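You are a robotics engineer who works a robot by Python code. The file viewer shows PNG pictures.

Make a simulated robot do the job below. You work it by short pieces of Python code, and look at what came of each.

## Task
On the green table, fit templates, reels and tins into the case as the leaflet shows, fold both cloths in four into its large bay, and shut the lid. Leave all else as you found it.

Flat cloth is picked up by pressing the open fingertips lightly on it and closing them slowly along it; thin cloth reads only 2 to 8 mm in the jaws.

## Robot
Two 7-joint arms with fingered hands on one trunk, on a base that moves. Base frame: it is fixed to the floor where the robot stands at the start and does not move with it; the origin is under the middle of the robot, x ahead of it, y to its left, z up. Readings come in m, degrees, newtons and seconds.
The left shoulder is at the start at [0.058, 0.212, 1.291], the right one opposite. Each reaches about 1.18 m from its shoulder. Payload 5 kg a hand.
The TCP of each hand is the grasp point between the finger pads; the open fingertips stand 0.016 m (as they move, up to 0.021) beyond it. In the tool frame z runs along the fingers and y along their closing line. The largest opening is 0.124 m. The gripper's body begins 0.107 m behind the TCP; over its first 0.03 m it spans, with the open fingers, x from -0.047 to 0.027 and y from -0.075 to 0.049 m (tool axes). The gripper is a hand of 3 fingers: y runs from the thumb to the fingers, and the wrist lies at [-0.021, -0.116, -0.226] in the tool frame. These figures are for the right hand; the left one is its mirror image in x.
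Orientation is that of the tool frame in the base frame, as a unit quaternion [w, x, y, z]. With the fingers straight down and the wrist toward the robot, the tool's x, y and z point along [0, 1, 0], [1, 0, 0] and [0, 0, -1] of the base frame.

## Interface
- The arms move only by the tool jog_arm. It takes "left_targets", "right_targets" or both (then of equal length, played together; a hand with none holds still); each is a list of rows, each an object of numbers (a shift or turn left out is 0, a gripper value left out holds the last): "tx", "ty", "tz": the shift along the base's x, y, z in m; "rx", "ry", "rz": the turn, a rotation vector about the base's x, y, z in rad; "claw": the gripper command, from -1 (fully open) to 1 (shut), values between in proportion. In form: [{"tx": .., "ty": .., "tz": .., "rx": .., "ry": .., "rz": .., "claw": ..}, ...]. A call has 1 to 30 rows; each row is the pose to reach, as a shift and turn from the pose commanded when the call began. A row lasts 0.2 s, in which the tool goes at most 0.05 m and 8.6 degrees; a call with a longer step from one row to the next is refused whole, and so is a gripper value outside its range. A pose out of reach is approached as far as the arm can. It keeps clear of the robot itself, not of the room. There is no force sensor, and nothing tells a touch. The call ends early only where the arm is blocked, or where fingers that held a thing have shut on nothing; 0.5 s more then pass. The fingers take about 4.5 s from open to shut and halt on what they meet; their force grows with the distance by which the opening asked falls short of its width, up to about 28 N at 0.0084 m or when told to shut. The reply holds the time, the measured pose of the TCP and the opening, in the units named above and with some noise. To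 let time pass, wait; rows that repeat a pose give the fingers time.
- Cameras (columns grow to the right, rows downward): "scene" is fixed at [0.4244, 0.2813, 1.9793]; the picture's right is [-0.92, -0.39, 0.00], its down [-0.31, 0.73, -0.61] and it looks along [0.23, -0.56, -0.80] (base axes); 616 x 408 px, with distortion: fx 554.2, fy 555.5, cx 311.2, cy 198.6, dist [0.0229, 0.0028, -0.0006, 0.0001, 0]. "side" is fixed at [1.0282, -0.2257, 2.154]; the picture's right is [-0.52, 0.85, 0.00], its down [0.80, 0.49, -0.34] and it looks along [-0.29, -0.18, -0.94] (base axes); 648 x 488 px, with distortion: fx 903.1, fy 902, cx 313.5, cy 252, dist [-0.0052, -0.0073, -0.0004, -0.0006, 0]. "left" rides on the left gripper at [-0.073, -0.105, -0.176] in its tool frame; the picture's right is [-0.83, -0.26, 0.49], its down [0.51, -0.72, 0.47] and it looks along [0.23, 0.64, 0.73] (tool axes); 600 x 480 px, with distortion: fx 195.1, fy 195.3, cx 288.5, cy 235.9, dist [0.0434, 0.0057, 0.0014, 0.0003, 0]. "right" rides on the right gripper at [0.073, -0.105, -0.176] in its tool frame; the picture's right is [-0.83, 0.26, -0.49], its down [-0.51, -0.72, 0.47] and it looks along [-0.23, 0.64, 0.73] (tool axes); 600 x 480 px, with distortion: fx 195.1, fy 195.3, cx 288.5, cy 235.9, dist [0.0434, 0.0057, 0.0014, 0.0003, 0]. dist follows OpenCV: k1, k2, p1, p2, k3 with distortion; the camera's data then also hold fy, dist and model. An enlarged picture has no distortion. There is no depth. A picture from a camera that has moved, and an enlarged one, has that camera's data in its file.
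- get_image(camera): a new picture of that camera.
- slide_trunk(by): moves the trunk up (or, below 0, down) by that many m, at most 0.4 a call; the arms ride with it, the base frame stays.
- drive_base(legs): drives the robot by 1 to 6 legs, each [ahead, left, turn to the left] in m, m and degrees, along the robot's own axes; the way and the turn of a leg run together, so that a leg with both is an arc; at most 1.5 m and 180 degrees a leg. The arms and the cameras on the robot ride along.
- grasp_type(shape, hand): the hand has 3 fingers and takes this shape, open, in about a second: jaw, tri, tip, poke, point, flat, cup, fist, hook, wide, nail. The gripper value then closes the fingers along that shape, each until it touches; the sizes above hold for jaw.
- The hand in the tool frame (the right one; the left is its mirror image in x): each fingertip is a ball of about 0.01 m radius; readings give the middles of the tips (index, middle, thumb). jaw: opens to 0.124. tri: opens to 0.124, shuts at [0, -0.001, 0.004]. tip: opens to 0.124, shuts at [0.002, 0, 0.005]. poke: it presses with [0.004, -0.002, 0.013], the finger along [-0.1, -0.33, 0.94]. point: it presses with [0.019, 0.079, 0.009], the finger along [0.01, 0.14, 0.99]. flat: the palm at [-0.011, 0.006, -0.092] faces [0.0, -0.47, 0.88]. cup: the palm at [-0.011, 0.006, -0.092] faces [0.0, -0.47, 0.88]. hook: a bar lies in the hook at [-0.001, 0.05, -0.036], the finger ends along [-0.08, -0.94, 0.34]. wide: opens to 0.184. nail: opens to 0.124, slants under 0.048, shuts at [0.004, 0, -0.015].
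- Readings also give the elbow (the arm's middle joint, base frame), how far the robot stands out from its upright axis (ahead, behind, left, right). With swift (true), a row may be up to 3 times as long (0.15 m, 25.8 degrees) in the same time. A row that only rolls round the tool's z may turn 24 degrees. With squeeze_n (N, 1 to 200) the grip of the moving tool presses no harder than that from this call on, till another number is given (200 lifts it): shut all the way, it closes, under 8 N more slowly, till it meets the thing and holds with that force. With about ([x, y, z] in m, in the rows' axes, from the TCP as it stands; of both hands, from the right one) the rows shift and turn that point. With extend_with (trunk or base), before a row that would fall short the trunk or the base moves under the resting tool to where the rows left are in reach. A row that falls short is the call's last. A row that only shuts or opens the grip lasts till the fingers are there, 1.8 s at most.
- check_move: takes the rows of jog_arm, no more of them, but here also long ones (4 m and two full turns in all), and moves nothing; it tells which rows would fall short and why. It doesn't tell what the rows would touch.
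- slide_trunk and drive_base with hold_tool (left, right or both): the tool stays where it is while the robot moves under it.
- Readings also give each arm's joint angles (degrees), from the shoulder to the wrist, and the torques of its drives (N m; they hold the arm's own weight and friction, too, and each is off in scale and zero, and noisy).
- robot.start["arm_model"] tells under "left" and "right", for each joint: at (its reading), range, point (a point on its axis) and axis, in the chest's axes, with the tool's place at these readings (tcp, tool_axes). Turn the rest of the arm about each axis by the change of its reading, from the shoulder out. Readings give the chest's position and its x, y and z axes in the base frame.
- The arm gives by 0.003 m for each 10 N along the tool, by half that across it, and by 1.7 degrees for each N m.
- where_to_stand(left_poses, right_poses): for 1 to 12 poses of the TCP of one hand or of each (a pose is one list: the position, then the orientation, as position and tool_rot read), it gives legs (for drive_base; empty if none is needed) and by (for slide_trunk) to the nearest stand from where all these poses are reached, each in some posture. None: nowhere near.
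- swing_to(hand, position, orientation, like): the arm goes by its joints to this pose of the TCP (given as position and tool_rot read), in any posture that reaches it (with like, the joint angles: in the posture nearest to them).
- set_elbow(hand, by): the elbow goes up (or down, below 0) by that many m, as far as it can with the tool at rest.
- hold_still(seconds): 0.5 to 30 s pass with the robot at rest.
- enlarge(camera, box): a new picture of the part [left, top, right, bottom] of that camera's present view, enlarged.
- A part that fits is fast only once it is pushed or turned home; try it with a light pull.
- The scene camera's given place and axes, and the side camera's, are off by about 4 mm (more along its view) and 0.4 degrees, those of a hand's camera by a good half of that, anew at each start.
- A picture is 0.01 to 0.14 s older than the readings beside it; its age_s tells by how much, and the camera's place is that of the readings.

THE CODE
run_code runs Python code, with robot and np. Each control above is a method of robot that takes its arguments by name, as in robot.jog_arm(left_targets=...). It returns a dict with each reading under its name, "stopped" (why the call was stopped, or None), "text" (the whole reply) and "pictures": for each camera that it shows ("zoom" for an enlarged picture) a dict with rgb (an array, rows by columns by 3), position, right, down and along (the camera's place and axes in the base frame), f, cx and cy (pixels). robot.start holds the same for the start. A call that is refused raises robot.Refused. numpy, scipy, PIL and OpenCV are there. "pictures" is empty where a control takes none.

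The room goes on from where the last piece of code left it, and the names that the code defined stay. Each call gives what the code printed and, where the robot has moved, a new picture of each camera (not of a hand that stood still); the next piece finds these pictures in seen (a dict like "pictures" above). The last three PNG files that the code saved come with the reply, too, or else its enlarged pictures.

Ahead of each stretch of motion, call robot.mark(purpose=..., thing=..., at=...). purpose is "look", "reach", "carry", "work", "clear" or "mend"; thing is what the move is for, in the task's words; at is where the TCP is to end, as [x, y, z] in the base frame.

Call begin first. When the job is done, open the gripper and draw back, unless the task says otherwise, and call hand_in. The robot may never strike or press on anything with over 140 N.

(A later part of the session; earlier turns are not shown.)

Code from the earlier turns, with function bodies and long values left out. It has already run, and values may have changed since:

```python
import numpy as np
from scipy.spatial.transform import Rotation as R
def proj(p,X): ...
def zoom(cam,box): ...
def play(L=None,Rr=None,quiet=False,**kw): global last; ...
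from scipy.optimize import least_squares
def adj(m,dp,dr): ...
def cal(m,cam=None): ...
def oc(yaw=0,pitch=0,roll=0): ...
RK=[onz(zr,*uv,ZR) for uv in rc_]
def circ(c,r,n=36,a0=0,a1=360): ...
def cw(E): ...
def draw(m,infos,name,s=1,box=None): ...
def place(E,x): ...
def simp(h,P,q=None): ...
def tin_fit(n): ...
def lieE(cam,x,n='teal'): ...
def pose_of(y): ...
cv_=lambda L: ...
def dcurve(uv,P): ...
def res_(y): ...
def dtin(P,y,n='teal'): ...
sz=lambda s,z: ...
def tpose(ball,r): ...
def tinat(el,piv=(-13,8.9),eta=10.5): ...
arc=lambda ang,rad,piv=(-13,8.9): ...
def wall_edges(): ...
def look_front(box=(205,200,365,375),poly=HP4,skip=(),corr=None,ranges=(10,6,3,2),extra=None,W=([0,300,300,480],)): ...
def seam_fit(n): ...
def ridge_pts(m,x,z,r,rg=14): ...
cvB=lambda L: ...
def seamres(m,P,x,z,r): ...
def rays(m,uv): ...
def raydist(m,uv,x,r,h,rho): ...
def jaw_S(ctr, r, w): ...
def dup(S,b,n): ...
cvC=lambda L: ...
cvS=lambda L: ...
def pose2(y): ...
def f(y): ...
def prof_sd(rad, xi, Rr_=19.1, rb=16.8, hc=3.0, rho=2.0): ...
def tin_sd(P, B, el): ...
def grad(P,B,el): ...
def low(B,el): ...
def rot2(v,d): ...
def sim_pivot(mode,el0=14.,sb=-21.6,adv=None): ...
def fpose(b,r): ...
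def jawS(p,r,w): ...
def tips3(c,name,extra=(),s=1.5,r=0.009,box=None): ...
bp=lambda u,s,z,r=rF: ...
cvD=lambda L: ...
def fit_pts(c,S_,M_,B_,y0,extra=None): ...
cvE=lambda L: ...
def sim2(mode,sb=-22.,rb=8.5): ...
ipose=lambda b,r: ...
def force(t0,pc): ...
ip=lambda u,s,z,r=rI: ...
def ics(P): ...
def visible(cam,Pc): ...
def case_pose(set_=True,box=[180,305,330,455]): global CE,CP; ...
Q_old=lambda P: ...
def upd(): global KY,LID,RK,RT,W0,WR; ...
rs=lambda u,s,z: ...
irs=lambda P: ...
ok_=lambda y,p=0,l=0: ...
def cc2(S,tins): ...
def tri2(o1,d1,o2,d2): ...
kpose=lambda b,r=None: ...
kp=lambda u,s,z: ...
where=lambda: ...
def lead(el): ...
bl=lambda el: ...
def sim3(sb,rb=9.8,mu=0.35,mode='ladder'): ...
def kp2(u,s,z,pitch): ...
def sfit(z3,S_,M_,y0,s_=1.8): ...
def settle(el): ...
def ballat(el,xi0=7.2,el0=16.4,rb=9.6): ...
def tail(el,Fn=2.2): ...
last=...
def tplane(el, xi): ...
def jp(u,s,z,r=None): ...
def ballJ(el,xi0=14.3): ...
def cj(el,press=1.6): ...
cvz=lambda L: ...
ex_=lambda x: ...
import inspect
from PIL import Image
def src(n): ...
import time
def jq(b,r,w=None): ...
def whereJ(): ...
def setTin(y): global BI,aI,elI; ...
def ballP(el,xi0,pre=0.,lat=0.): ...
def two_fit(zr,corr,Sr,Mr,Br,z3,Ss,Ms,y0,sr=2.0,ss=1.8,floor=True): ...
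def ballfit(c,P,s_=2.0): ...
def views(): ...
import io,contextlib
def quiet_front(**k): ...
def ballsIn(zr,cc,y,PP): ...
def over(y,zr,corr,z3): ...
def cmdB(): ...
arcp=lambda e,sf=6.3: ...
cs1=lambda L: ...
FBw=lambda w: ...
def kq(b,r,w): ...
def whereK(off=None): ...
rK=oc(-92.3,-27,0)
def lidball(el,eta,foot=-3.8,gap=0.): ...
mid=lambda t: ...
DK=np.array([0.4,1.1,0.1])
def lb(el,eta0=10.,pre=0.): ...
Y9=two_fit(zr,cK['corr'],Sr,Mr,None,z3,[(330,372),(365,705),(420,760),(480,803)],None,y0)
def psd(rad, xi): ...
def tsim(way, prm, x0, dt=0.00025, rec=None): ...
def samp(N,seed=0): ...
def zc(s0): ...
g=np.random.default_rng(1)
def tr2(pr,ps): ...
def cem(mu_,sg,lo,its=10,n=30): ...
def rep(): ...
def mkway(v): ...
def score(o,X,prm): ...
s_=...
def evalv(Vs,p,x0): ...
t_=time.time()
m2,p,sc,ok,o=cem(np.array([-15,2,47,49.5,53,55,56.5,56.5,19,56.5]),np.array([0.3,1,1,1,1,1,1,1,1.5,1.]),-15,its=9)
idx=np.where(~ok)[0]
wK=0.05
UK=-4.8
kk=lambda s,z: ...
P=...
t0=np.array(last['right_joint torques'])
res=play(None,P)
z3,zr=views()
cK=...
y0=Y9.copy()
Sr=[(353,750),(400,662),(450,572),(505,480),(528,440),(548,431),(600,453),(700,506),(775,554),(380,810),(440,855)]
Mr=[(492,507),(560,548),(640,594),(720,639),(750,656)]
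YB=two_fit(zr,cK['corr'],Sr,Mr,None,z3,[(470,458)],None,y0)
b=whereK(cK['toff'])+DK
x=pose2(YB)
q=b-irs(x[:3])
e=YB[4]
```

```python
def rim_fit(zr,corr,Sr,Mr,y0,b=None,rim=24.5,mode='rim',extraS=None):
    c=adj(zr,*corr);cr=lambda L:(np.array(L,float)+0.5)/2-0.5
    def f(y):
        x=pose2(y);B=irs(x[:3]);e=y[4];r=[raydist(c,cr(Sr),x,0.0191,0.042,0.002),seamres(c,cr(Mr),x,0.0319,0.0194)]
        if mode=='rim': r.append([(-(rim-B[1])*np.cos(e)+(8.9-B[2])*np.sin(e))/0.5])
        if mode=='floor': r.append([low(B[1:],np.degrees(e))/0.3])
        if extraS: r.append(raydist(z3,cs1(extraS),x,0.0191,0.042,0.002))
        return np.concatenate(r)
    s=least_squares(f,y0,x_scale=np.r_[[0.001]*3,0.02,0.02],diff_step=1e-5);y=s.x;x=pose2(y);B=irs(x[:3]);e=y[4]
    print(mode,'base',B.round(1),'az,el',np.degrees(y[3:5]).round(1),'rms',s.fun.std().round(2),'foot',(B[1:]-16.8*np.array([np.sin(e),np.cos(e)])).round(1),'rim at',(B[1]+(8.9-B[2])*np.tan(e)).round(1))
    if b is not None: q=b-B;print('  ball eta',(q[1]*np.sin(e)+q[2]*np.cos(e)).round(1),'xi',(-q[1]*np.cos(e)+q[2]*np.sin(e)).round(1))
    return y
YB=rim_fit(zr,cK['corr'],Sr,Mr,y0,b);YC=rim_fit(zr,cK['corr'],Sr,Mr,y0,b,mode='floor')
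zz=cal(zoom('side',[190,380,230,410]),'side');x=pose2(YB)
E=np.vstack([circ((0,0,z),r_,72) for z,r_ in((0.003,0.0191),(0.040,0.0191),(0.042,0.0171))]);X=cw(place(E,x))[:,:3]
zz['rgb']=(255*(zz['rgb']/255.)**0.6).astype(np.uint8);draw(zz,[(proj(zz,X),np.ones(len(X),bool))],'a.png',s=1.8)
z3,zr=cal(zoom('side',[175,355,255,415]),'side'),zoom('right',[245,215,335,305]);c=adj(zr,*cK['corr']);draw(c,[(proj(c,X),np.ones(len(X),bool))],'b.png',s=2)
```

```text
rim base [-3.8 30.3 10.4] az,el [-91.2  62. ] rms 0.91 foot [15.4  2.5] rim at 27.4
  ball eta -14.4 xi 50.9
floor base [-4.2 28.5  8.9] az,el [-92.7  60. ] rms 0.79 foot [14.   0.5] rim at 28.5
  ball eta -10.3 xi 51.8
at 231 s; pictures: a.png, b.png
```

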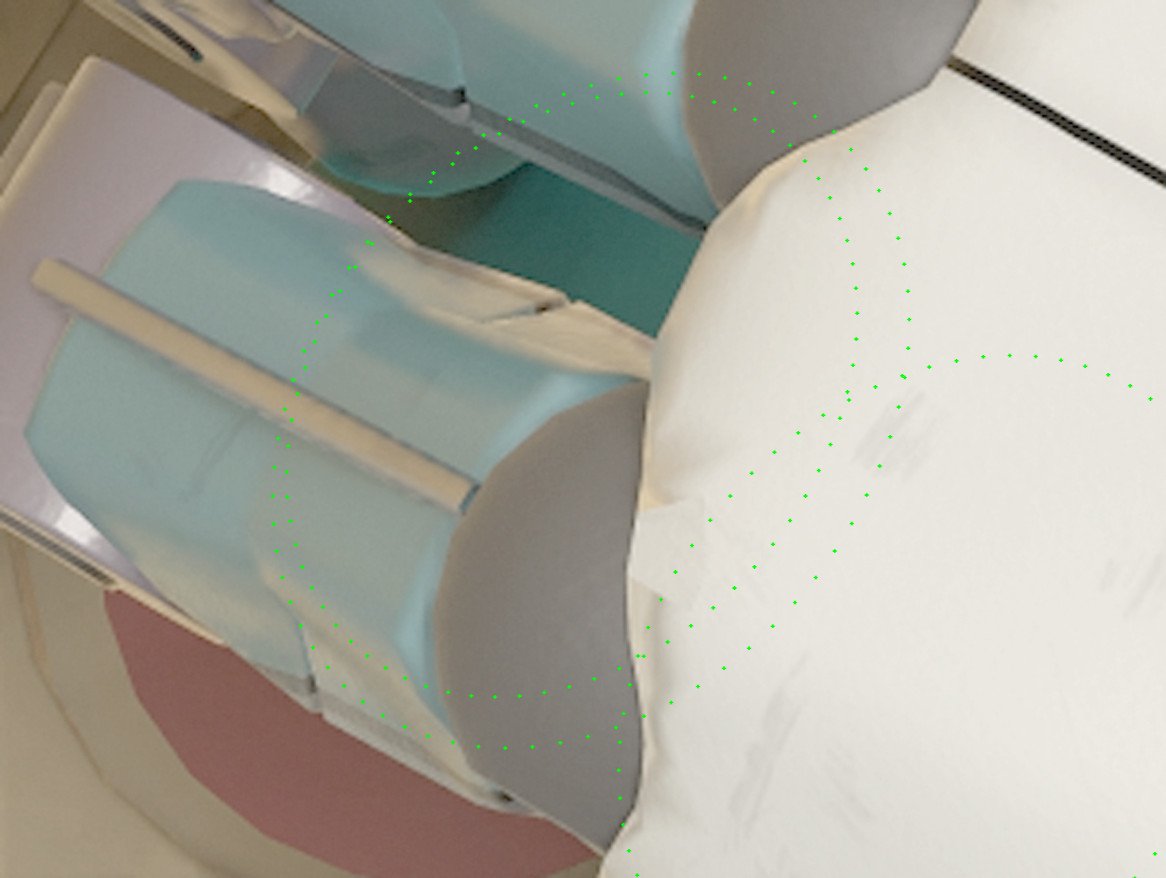

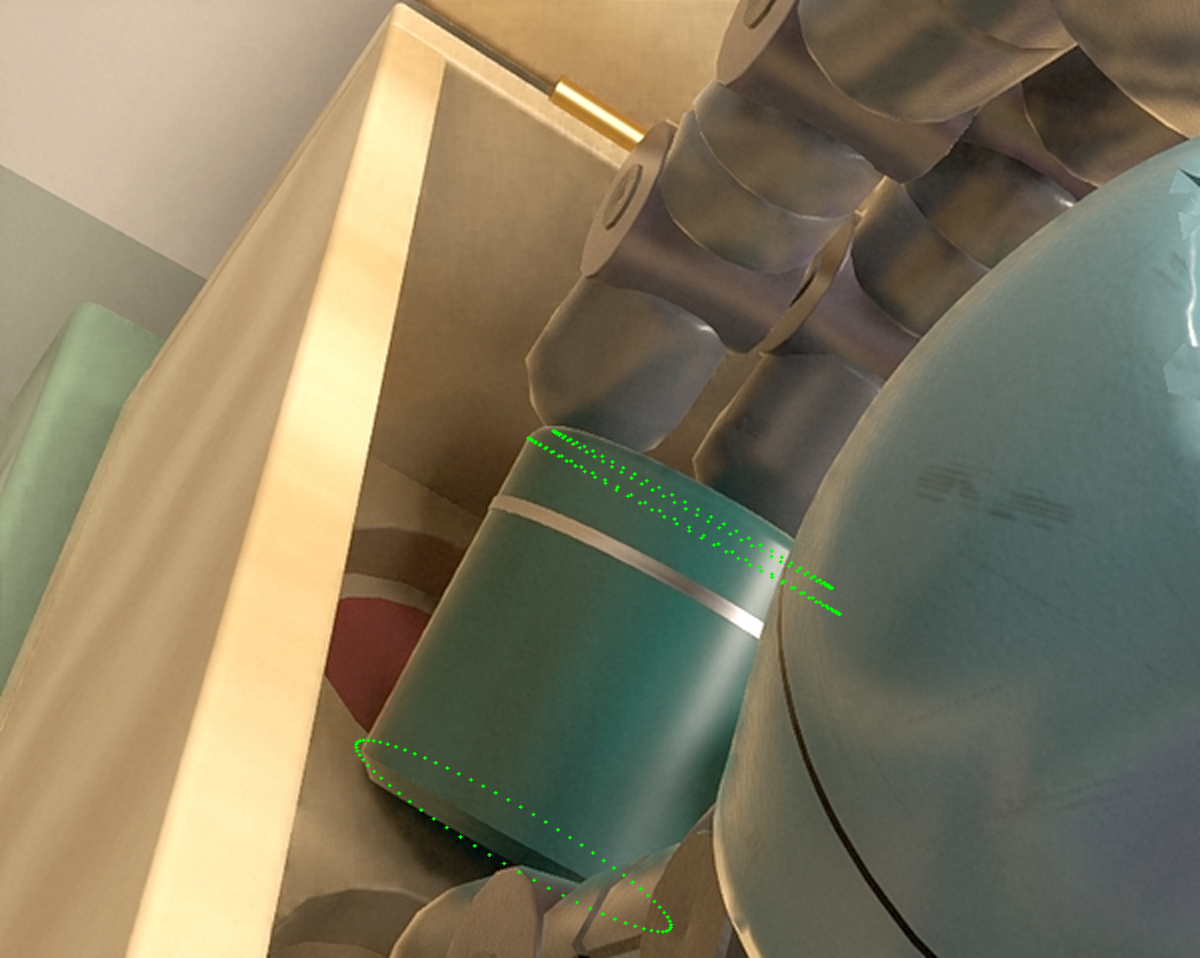

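```python
z3,zr=views()
Sr=[(367,750),(410,657),(455,570),(510,475),(532,437),(556,426),(600,438),(680,474),(760,523),(785,542),(400,800),(450,828)];Mr=[(498,501),(560,523),(640,561),(720,604),(757,628)]
y0=YC.copy();y0[4]=np.radians(54)
YB=rim_fit(zr,cK['corr'],Sr,Mr,y0,b);YC=rim_fit(zr,cK['corr'],Sr,Mr,y0,b,mode='floor');YD=rim_fit(zr,cK['corr'],Sr,Mr,y0,b,mode='free')
over(YC,zr,cK['corr'],z3)
zz=zoom('side',[190,380,230,410]);Image.fromarray((255*(zz['rgb']/255.)**0.5).astype(np.uint8)).resize((1166,878),Image.BICUBIC).save('c.png')
```

```text
rim base [-5.5 27.5  9.8] az,el [-92.3  55.6] rms 1.16 foot [13.6  0.3] rim at 26.2
  ball eta -5.9 xi 51.1
floor base [-5.3 27.9  9.8] az,el [-92.9  54.6] rms 1.04 foot [14.2  0.1] rim at 26.7
  ball eta -5.5 xi 51.5
free base [-5.2 28.3 10. ] az,el [-92.9  54.8] rms 1.05 foot [14.5  0.3] rim at 26.7
  ball eta -5.9 xi 51.5
at 231 s; pictures: b.png, a.png, c.png
```

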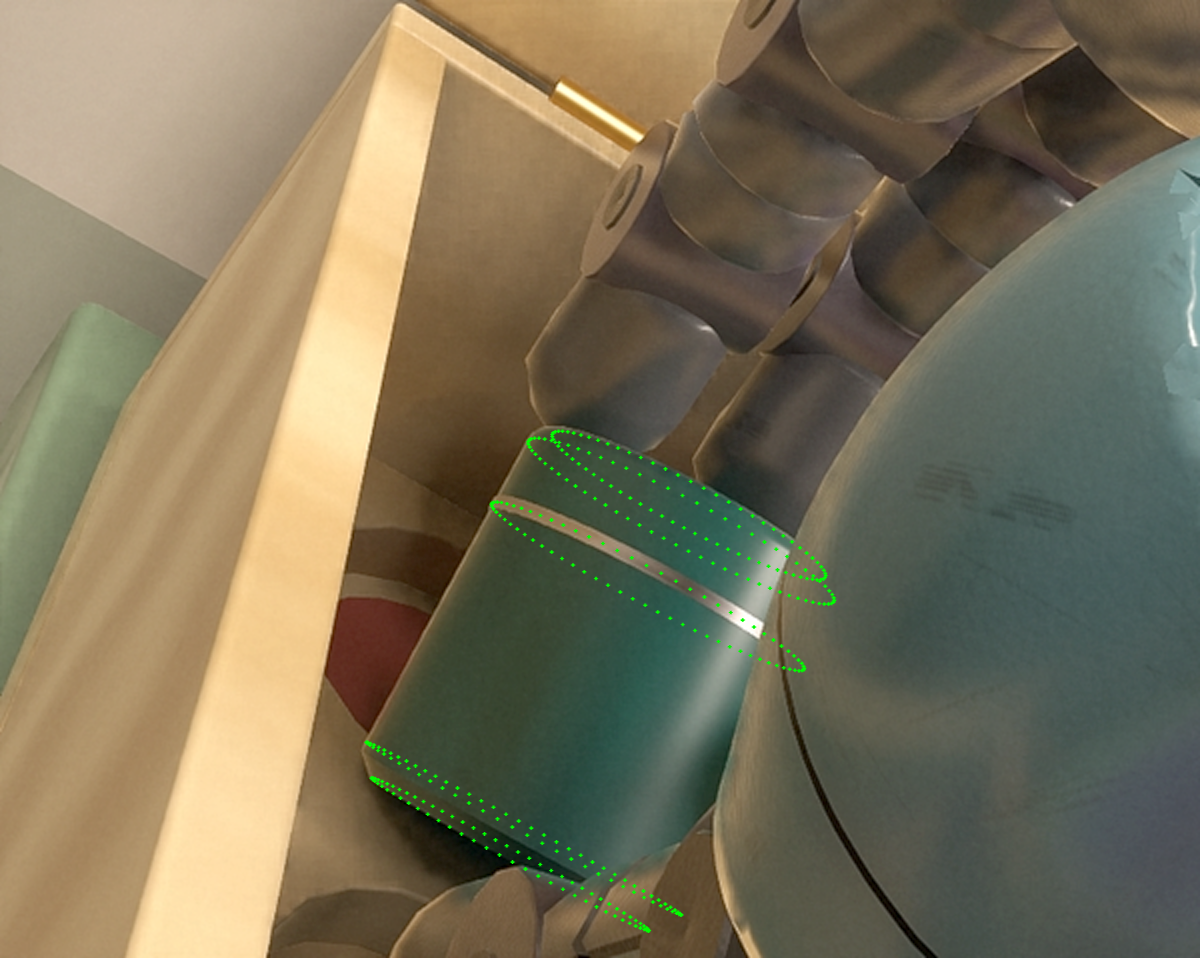

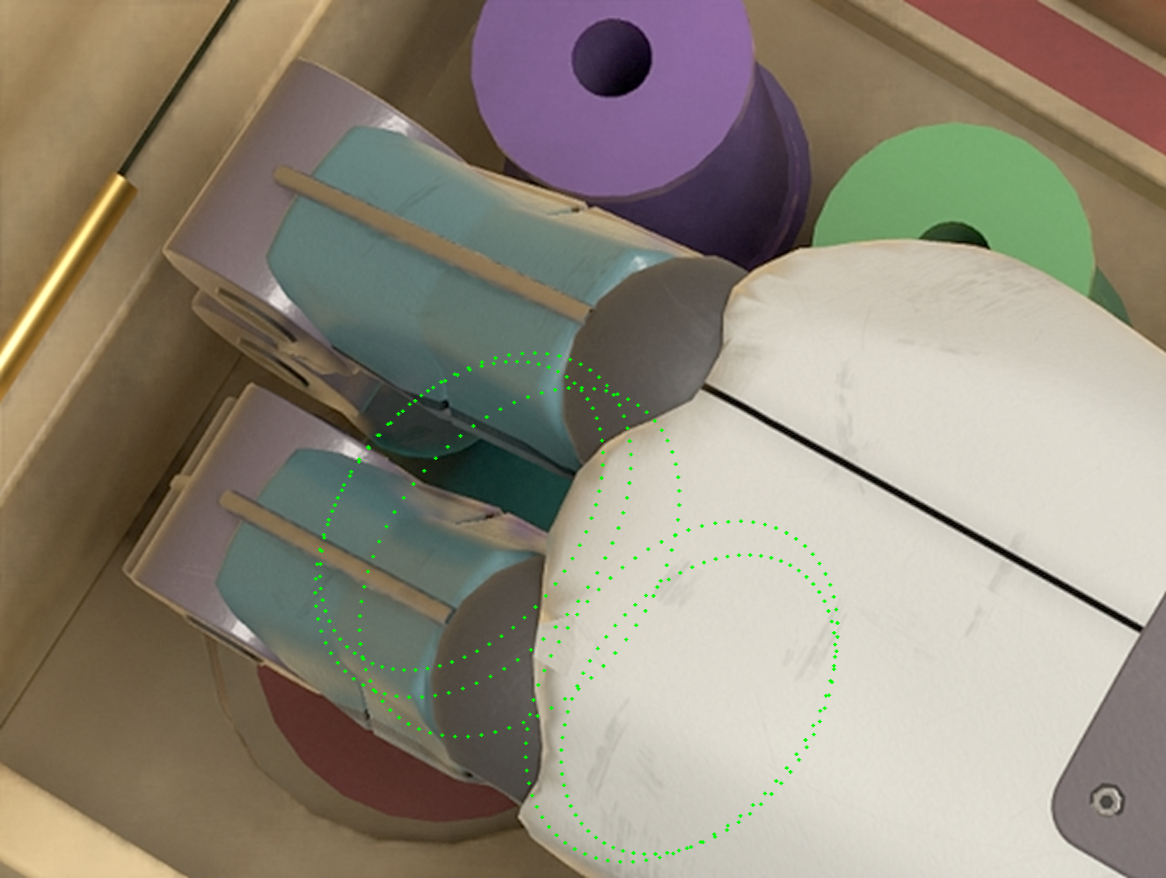

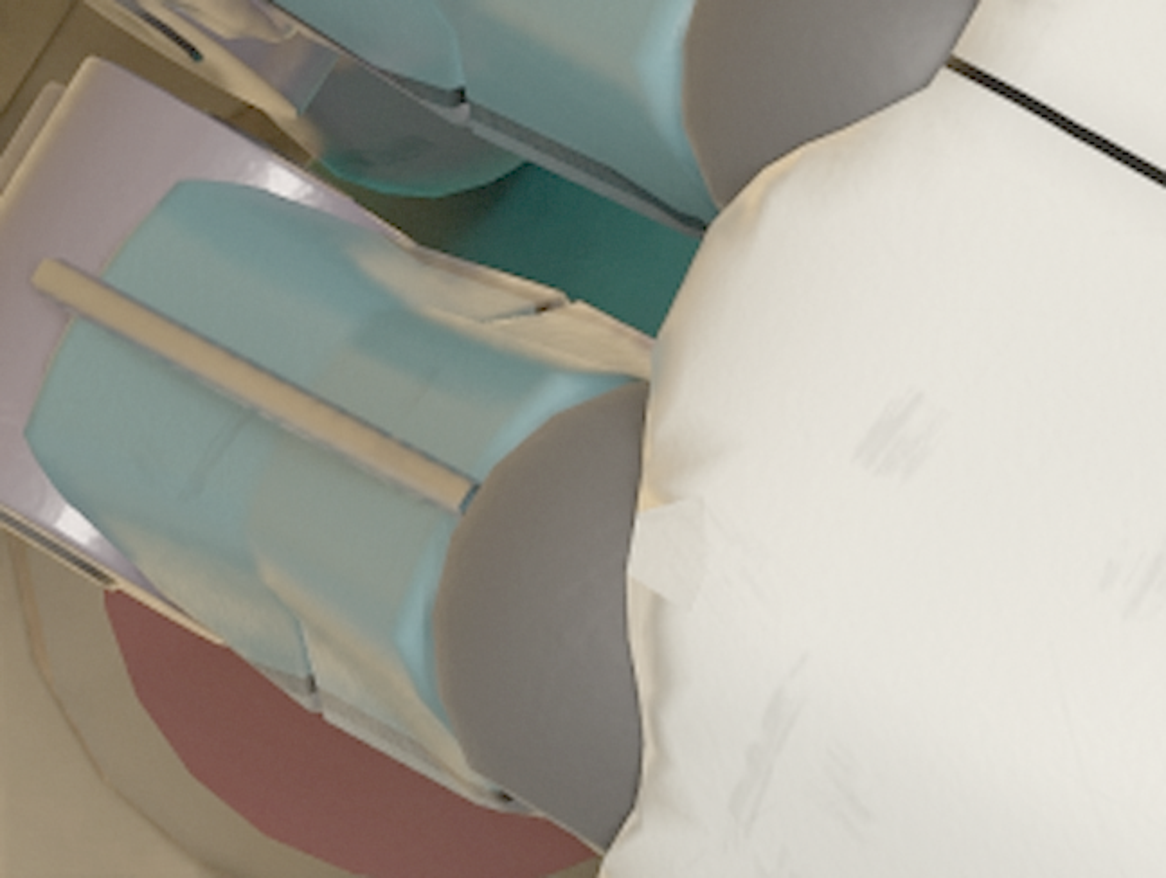

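```python
def samp(N,seed=0):
    g=np.random.default_rng(seed);p=dict(muf=g.uniform(0.2,0.65,N),muw=g.uniform(0.15,0.35,N),rim=g.uniform(25.3,26.8,N),m=g.uniform(0.03,0.06,N));p['far']=g.uniform(37.3,39.4,N);p['err']=np.c_[g.uniform(-1,1,N),g.uniform(-2,1.5,N)]
    t=-np.radians(g.uniform(34,36.5,N));foot=p['rim']+8.9/np.tan(t);x0=np.c_[foot+16.8*np.cos(t)+21*np.sin(t),-16.8*np.sin(t)+21*np.cos(t),t];return p,x0
def mkway(v):
    s0=v[0];z=48.6+(s0+6.3)*0.71;ss=np.array([-3,1,5,9,13.,17]);ss=np.maximum(ss,s0+1)
    return np.array([(s0-2,z+3),(s0+v[1],z-v[1]*0.5)]+[(a,b) for a,b in zip(ss,v[2:8])]+[(v[8],v[9]),(v[8]-0.5,v[9]+5),(v[8]-0.5,v[9]+12),(v[8]-0.5,v[9]+12)])
def cem(mu_,sg,lo,hi,its=10,n=30):
    for it in range(its):
        p,x0=samp(n,100+it);Vs=mu_+sg*g.standard_normal((60,len(mu_)));Vs[:,0]=np.clip(Vs[:,0],lo,hi);Vs[0]=mu_
        sc,ok,o=evalv(Vs,p,x0);m_=sc.mean(1);i=np.argsort(-m_)[:10];mu_=Vs[i].mean(0);sg=0.6*sg+0.4*Vs[i].std(0)+0.05
    p,x0=samp(300,7);sc,ok,o=evalv(mu_[None],p,x0);print(mu_.round(1),'ok',ok.mean().round(2),'rim',((sc>0)&~ok).mean().round(2),'bad',(sc<-0.5).mean().round(2));return mu_,p,sc[0],ok[0],o[:,0]
m3,p,sc,ok,o=cem(np.array([-6.3,1.5,48.3,51.3,53.8,55.6,56.8,57.3,20.5,57.3]),np.array([0.0,0.5,1,1,1,1,1,1,1.5,1.]),-6.3,-6.3,its=8);rep()
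m4,p,sc,ok,o=cem(np.array([-11,1.5,48.3,51.3,53.8,55.6,56.8,57.3,18,57.3]),np.array([1.0,0.5,1,1,1,1,1,1,1.5,1.]),-12.5,-7,its=8);rep()
```

```text
[-6.3  1.2 48.3 50.2 52.9 53.5 56.1 55.8 24.9 56.5] ok 1.0 rim 0.0 bad 0.0
muf [(0.2, 1.0, 0.0), (0.31, 1.0, 0.0), (0.43, 1.0, 0.0), (0.54, 0.99, 0.01)]
muw [(0.15, 1.0, 0.0), (0.21, 1.0, 0.0), (0.25, 1.0, 0.0), (0.3, 0.99, 0.01)]
ez [(-1.99, 1.0, 0.0), (-1.01, 1.0, 0.0), (-0.15, 1.0, 0.0), (0.7, 0.99, 0.01)]
es [(-0.99, 1.0, 0.0), (-0.52, 1.0, 0.0), (-0.1, 1.0, 0.0), (0.46, 0.99, 0.01)]
[[ 27.1   9.6 -35.1   3.6  -4.5]
 [ 27.3   9.4 -32.8   5.2  -4.5]
 [ 27.4   9.2 -26.9   6.6  -5.1]
 [ 27.4   9.  -20.4   5.7  -5.9]
 [ 27.4   8.8 -15.1   7.6  -6.3]
 [ 27.4   8.8  -8.8   5.4  -7.1]
 [ 27.4   8.5  -3.7   7.9  -7.5]
 [ 31.3   8.7   0.9   7.9  -7.3]
 [ 32.1   8.9   0.    0.   -7.9]
 [ 32.2   8.9   0.    0.   -7.9]
 [ 32.2   8.9   0.    0.   -7.9]]
[-0.1 -0.   0.   0.   0. ]
[-12.    1.9  47.3  51.1  52.8  54.8  56.2  57.   16.4  58.2] ok 1.0 rim 0.0 bad 0.0
muf [(0.2, 1.0, 0.0), (0.31, 1.0, 0.0), (0.43, 1.0, 0.0), (0.54, 1.0, 0.0)]
muw [(0.15, 1.0, 0.0), (0.21, 1.0, 0.0), (0.25, 1.0, 0.0), (0.3, 1.0, 0.0)]
ez [(-1.99, 1.0, 0.0), (-1.01, 1.0, 0.0), (-0.15, 1.0, 0.0), (0.7, 1.0, 0.0)]
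es [(-0.99, 1.0, 0.0), (-0.52, 1.0, 0.0), (-0.1, 1.0, 0.0), (0.46, 1.0, 0.0)]
[[ 27.6   9.8 -35.8   4.7 -10.8]
 [ 27.9   9.2 -26.1   8.1 -11.3]
 [ 28.    9.1 -18.9   6.5 -12.1]
 [ 28.1   8.9 -13.1   7.3 -12.7]
 [ 28.3   8.7  -7.2   6.9 -13.6]
 [ 28.8   8.6  -2.1   6.6 -14.2]
 [ 32.    8.7  -0.7   6.  -14.6]
 [ 32.    8.8  -1.1   3.6 -15. ]
 [ 32.    8.9  -0.    0.  -16.3]
 [ 32.    8.9  -0.    0.  -16.3]
 [ 32.    8.9  -0.    0.  -16.3]]
[-0.1 -0.  -0.   0.   0. ]
at 231 s; pictures: none, as the robot has not moved
```

```python
UK=-5.0
def kk(s,z,pt_=-27): return kq(np.array([UK,s,z])-DK,oc(-92.5,pt_,0),wK)
P=[kk(-8.5,51.6,-26.5),kk(-12.3,48.5,-25.5),kk(-9.5,45.8,-25.5),kk(-6,46.6,-25.5),kk(-3,48.2,-25.5),kk(1,51.3,-25),kk(5,53.4,-24.5),kk(9,55.3,-24),kk(13,56.6,-23.5),kk(16,57.1,-23)]
for p_,r,c_ in P[1::2]+[P[2]]:
    S=jawS(p_,r,wK);print(cc2(S,[]),irs(S[0,:3]).round(1))
t0=np.array(last['right_joint torques'])
robot.mark(purpose='mend',thing='teal tin',at=P[-1][0].tolist())
res=play(None,P);print(whereK()+DK,res['right_fingertips']);force(t0,np.array(res['right_position'])+rK.apply(FBw(wK)))
zoom('side',[175,355,255,415]);zoom('right',[175,355,255,415]);z3,zr=views()
```

```text
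(np.float64(0.009700428231988642), 'right') [ 0.5 52.7 19.1]
(np.float64(0.011610587263116905), 'r_purple') [ 0.5 59.  17.2]
(np.float64(0.012530350018306127), 'r_purple') [ 0.5 66.2 22.5]
(np.float64(0.014987718719624404), 'r_purple') [ 0.5 74.7 27.7]
(np.float64(0.014721222024701391), 'left') [ 0.5 82.2 30.6]
(np.float64(0.011621221583719234), 'r_purple') [ 0.5 55.5 16.4]
right pos [ 0.8828 -0.4447  0.8542] err [ 0.0001 -0.0012 -0.0009] rot err [-0.7  0.2  0. ] open 0.0493 elbow [0.48, -0.2651, 1.245] q [83.6, 39.1, -112.2, 48.1, 41.4, -79.8, 121.4]
t 233.3 stopped None
[-4.9 14.2 57.4] [[0.0086, 0.0354, 0.0047], [-0.016, 0.034, 0.005], [-0.0004, -0.0359, 0.0038]]
force on hand (u,v,z) [ 0.  -1.7  0.8] res [-0.6  0.4  0.8  0.4 -0.1 -0.   0. ]
at 233 s; pictures: scene, right, side, a.png, b.png
```

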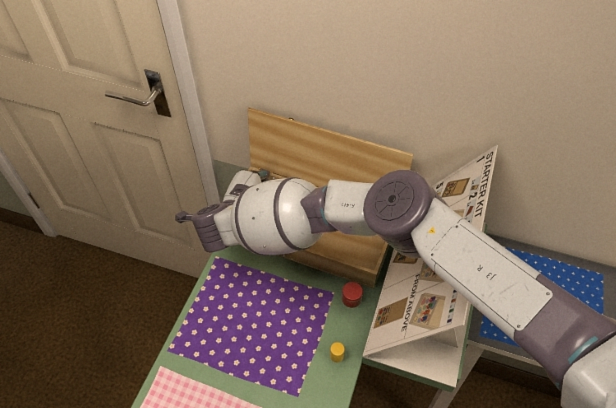

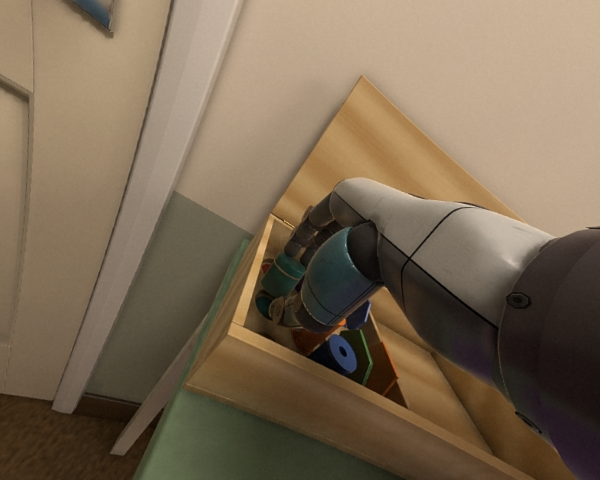

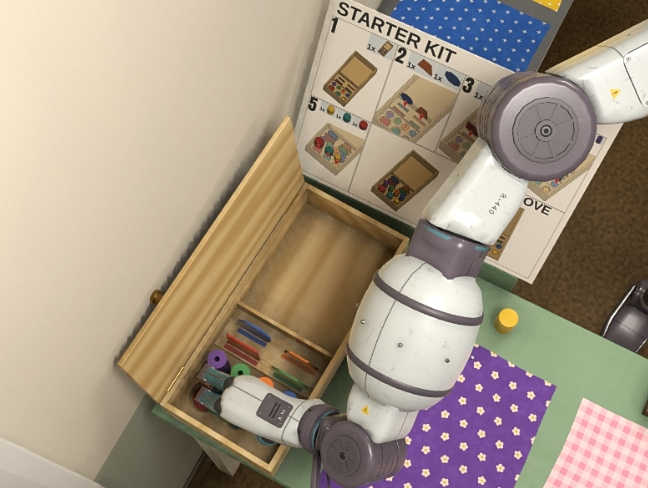

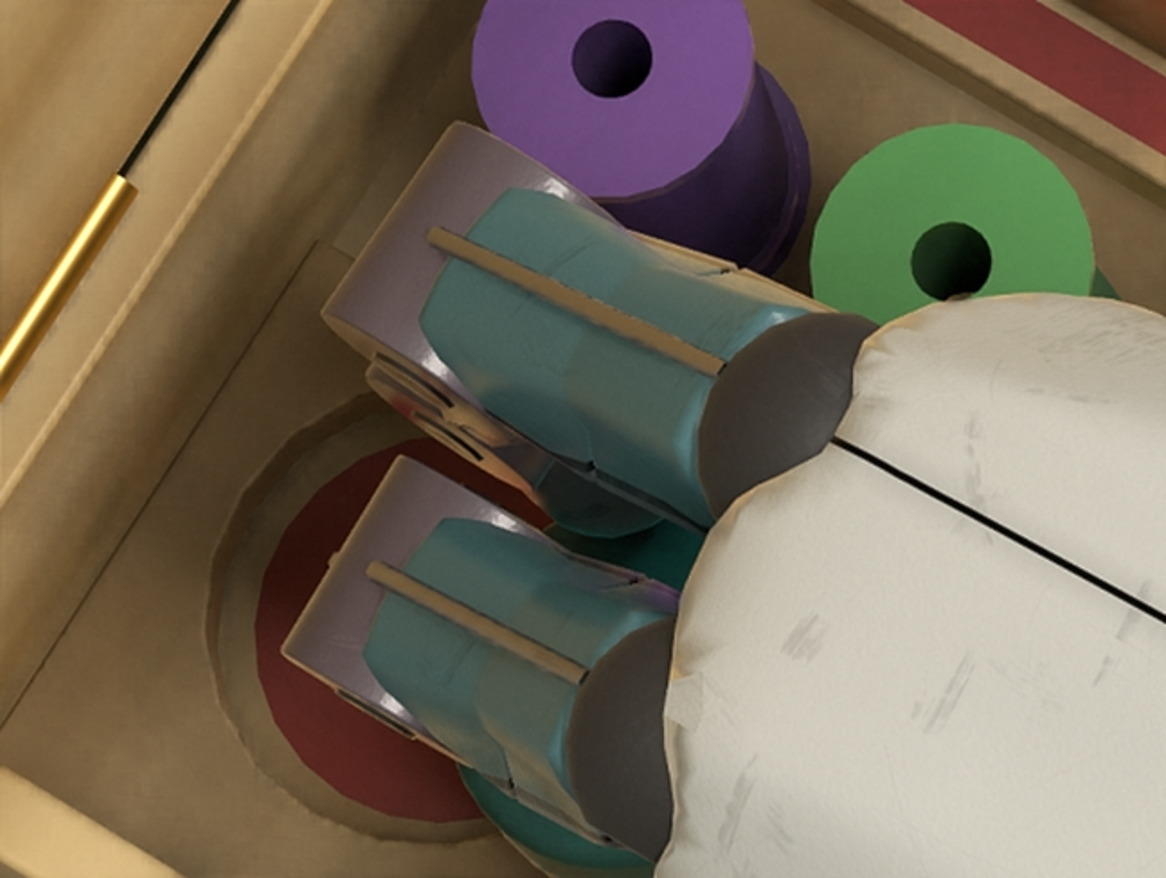

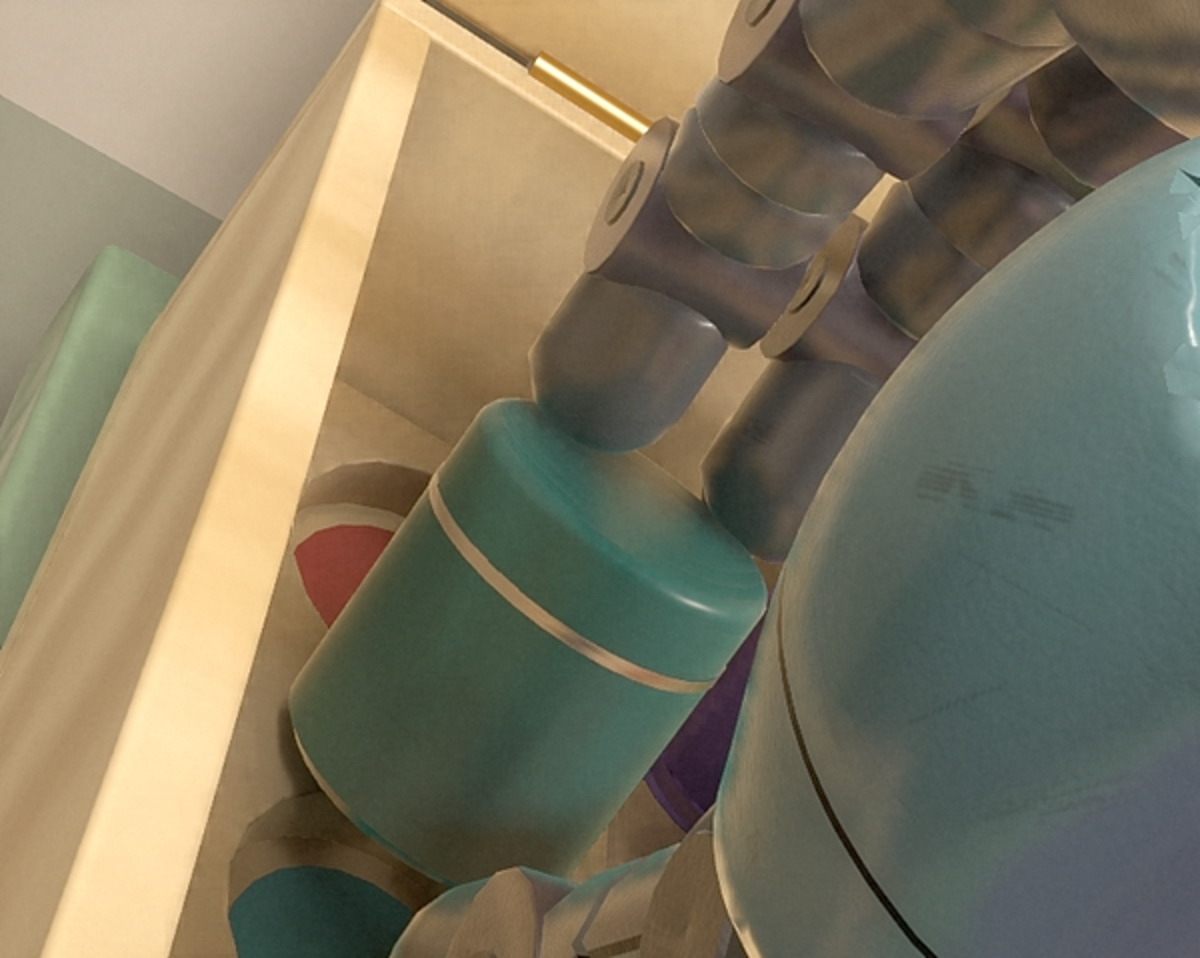

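```python
with contextlib.redirect_stdout(io.StringIO()): cK=quiet_front()
print(cK['toff'])
def up_fit(zr,corr,Sr,Mr,z3,Ss,x0,zb=None,r=0.0191,sr=2.0):
    c=adj(zr,*corr);cr=lambda L:(np.array(L,float)+0.5)/sr-0.5
    def f(v):
        x=np.r_[v,0];o=[raydist(c,cr(Sr),x,r,0.042,0.002),seamres(c,cr(Mr),x,0.0319,r+0.0003)]
        if Ss: o.append(raydist(z3,cs1(Ss),x,r,0.042,0.002))
        if zb is not None: o.append([(irs(x[:3])[2]-zb)/0.4])
        return np.concatenate(o)
    s=least_squares(f,x0[:5],x_scale=np.r_[[0.001]*3,0.02,0.02],diff_step=None);x=np.r_[s.x,0];ax=RK.inv().apply(R.from_rotvec(x[3:]).apply([0,0,1]))
    print('base',irs(x[:3]).round(1),'top leans (u,s) deg',np.degrees(ax[:2]).round(1),'rms',s.fun.std().round(2));return x
Sr=[(293,690),(340,612),(395,535),(455,445),(480,412),(503,399),(660,465),(740,545),(766,595),(745,640),(680,725),(620,810),(580,865)];Mr=[(435,492),(460,540),(520,603),(590,653),(660,683),(700,687)]
Ss=[(465,785),(495,828),(535,868),(555,526)]
XA=up_fit(zr,cK['corr'],Sr,Mr,z3,Ss,np.r_[rs(-3,30,8.9),0.01,0.01]);XB=up_fit(zr,cK['corr'],Sr,Mr,z3,Ss,XA,zb=8.9)
print(whereK(cK['toff'])+DK)
z3,zr=views();X=cw(place(np.vstack([circ((0,0,z),r_,72) for z,r_ in((0.003,0.0191),(0.0319,0.0194),(0.040,0.0191))]),XB))[:,:3]
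c=adj(zr,*cK['corr']);draw(c,[(proj(c,X),np.ones(len(X),bool))],'b.png',s=2);draw(z3,[(proj(z3,X),np.ones(len(X),bool))],'a.png',s=1.8)
```

```text
[ 0.0044 -0.0056 -0.0021]
base [ 0.9 38.2 11.8] top leans (u,s) deg [  0.3 -13. ] rms 0.72
base [ 0.7 37.7 11.4] top leans (u,s) deg [  0.3 -12.9] rms 1.56
[-5.  13.9 57.4]
at 233 s; pictures: b.png, a.png
```

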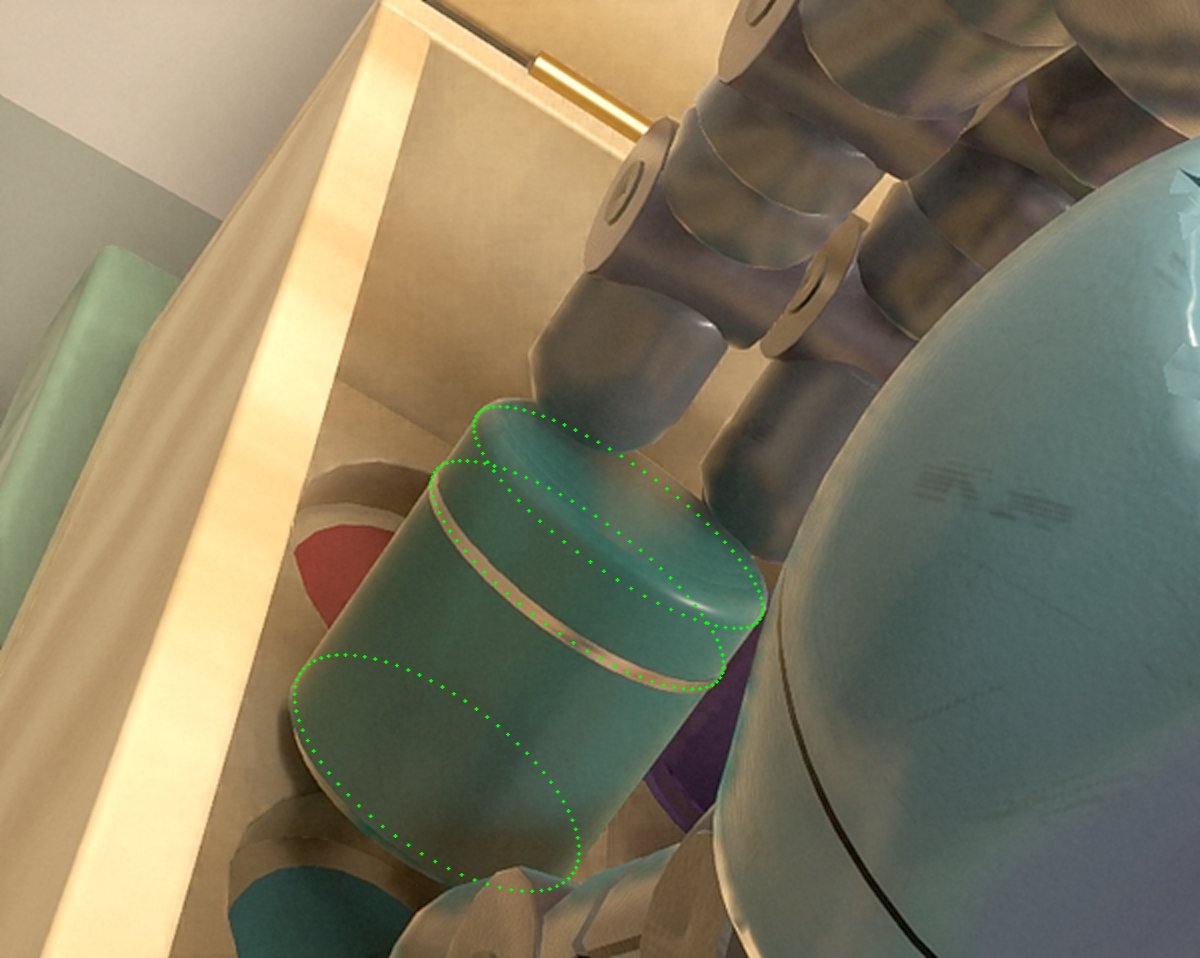

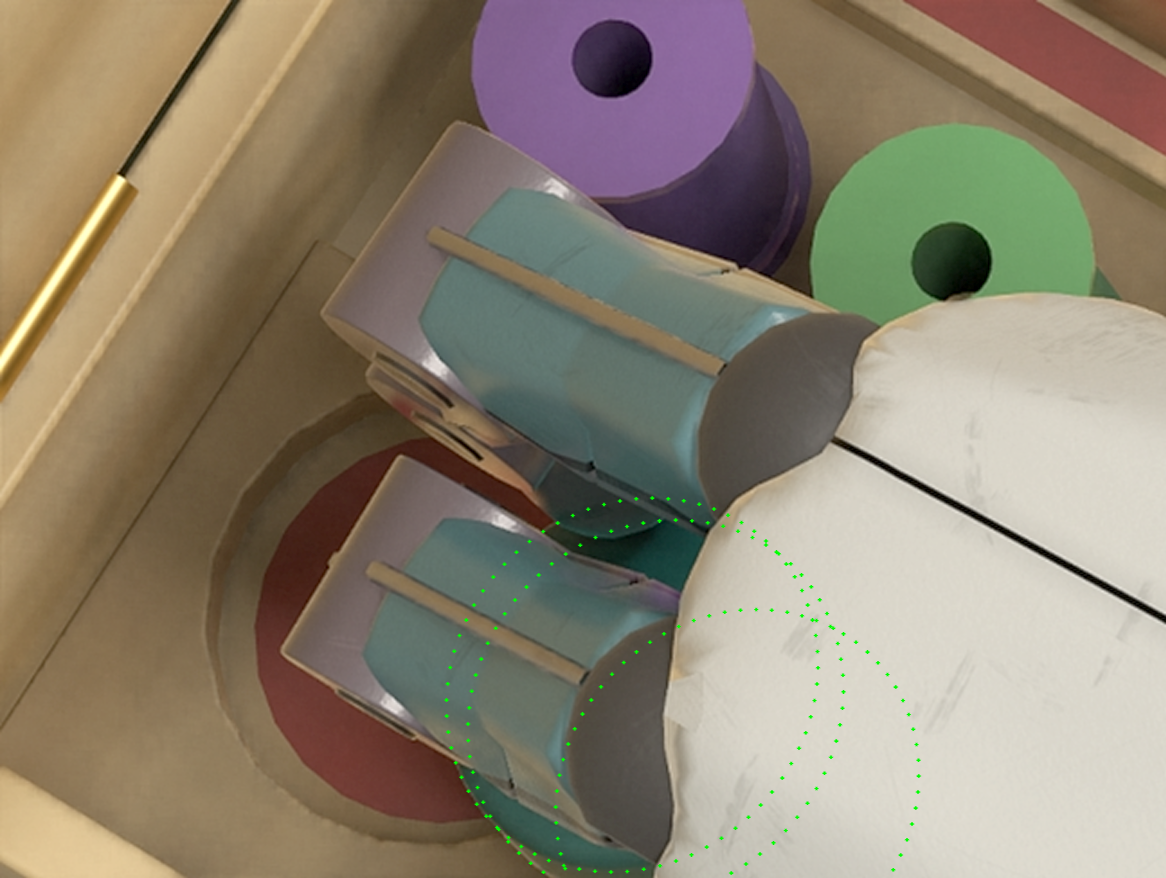

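```python
def k2(u,s,z,pt_,w,yaw=-92.5): return kq(np.array([u,s,z])-DK,oc(yaw,pt_,0),w)
P=[k2(-5,17.5,57.6,-23,0.045),k2(-5,19,58.2,-23,0.040),k2(-5,20.5,58.7,-23,0.035),k2(-5,22.3,59.3,-23,0.030),k2(-4.5,22,63.5,-23,0.030),
   k2(-3,17,64,-19,0.035),k2(-1.5,12,61,-15,0.040),k2(-0.9,9.3,54,-11,0.040),k2(-0.9,8.8,46,-6.5,0.040),k2(-0.9,8.8,39.5,-2.5,0.040),k2(-0.9,8.8,36.5,0,0.040)]
for p_,r,c_ in P[3:]:
    w=(1-c_)/2*0.124;S=jawS(p_,r,w);print(cc2(S,[]),irs(S[0,:3]).round(1))
if simp('right',P):
    robot.mark(purpose='mend',thing='teal tin',at=P[-1][0].tolist())
    res=play(None,P);print(whereK()+DK,res['right_fingertips'])
    zoom('side',[175,355,255,415]);zoom('right',[175,355,255,415]);z3,zr=views()
```

```text
(np.float64(0.013354233279102614), 'r_green') [ 0.6 70.1 40.6]
(np.float64(0.015051395261658542), 'r_green') [ 1.1 69.8 44.8]
(np.float64(0.018131976885972893), 'r_green') [ 2.6 70.7 47.2]
(np.float64(0.017751114583054402), 'far') [ 4.1 71.5 46.7]
(np.float64(0.01688169989018634), 'far') [ 4.7 69.7 44. ]
(np.float64(0.015432301235183602), 'far') [ 4.7 69.8 40.8]
(np.float64(0.014077163923745717), 'far') [ 4.7 70.  38.7]
(np.float64(0.01355858451708697), 'far') [ 4.7 69.9 38.4]
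sim right clear [0.076 0.068 0.042 0.124] at [10 10 10  0] of 11 margin 35 j6 err 0.0000 q [  83.   43. -102.   42.   59.  -69.  103.]
right pos [ 0.8869 -0.4556  0.8478] err [-0.0001 -0.0009 -0.0014] rot err [-0.2  0.2 -0.1] open 0.0374 elbow [0.4608, -0.291, 1.2499] q [82.5, 43.2, -100.3, 42.0, 58.0, -69.4, 103.1]
t 236.1 stopped None
[-0.9  6.4 35.9] [[0.0083, 0.0306, 0.0046], [-0.0152, 0.0298, 0.0046], [-0.0001, -0.0311, 0.0039]]
at 236 s; pictures: scene, right, side, a.png, b.png
```

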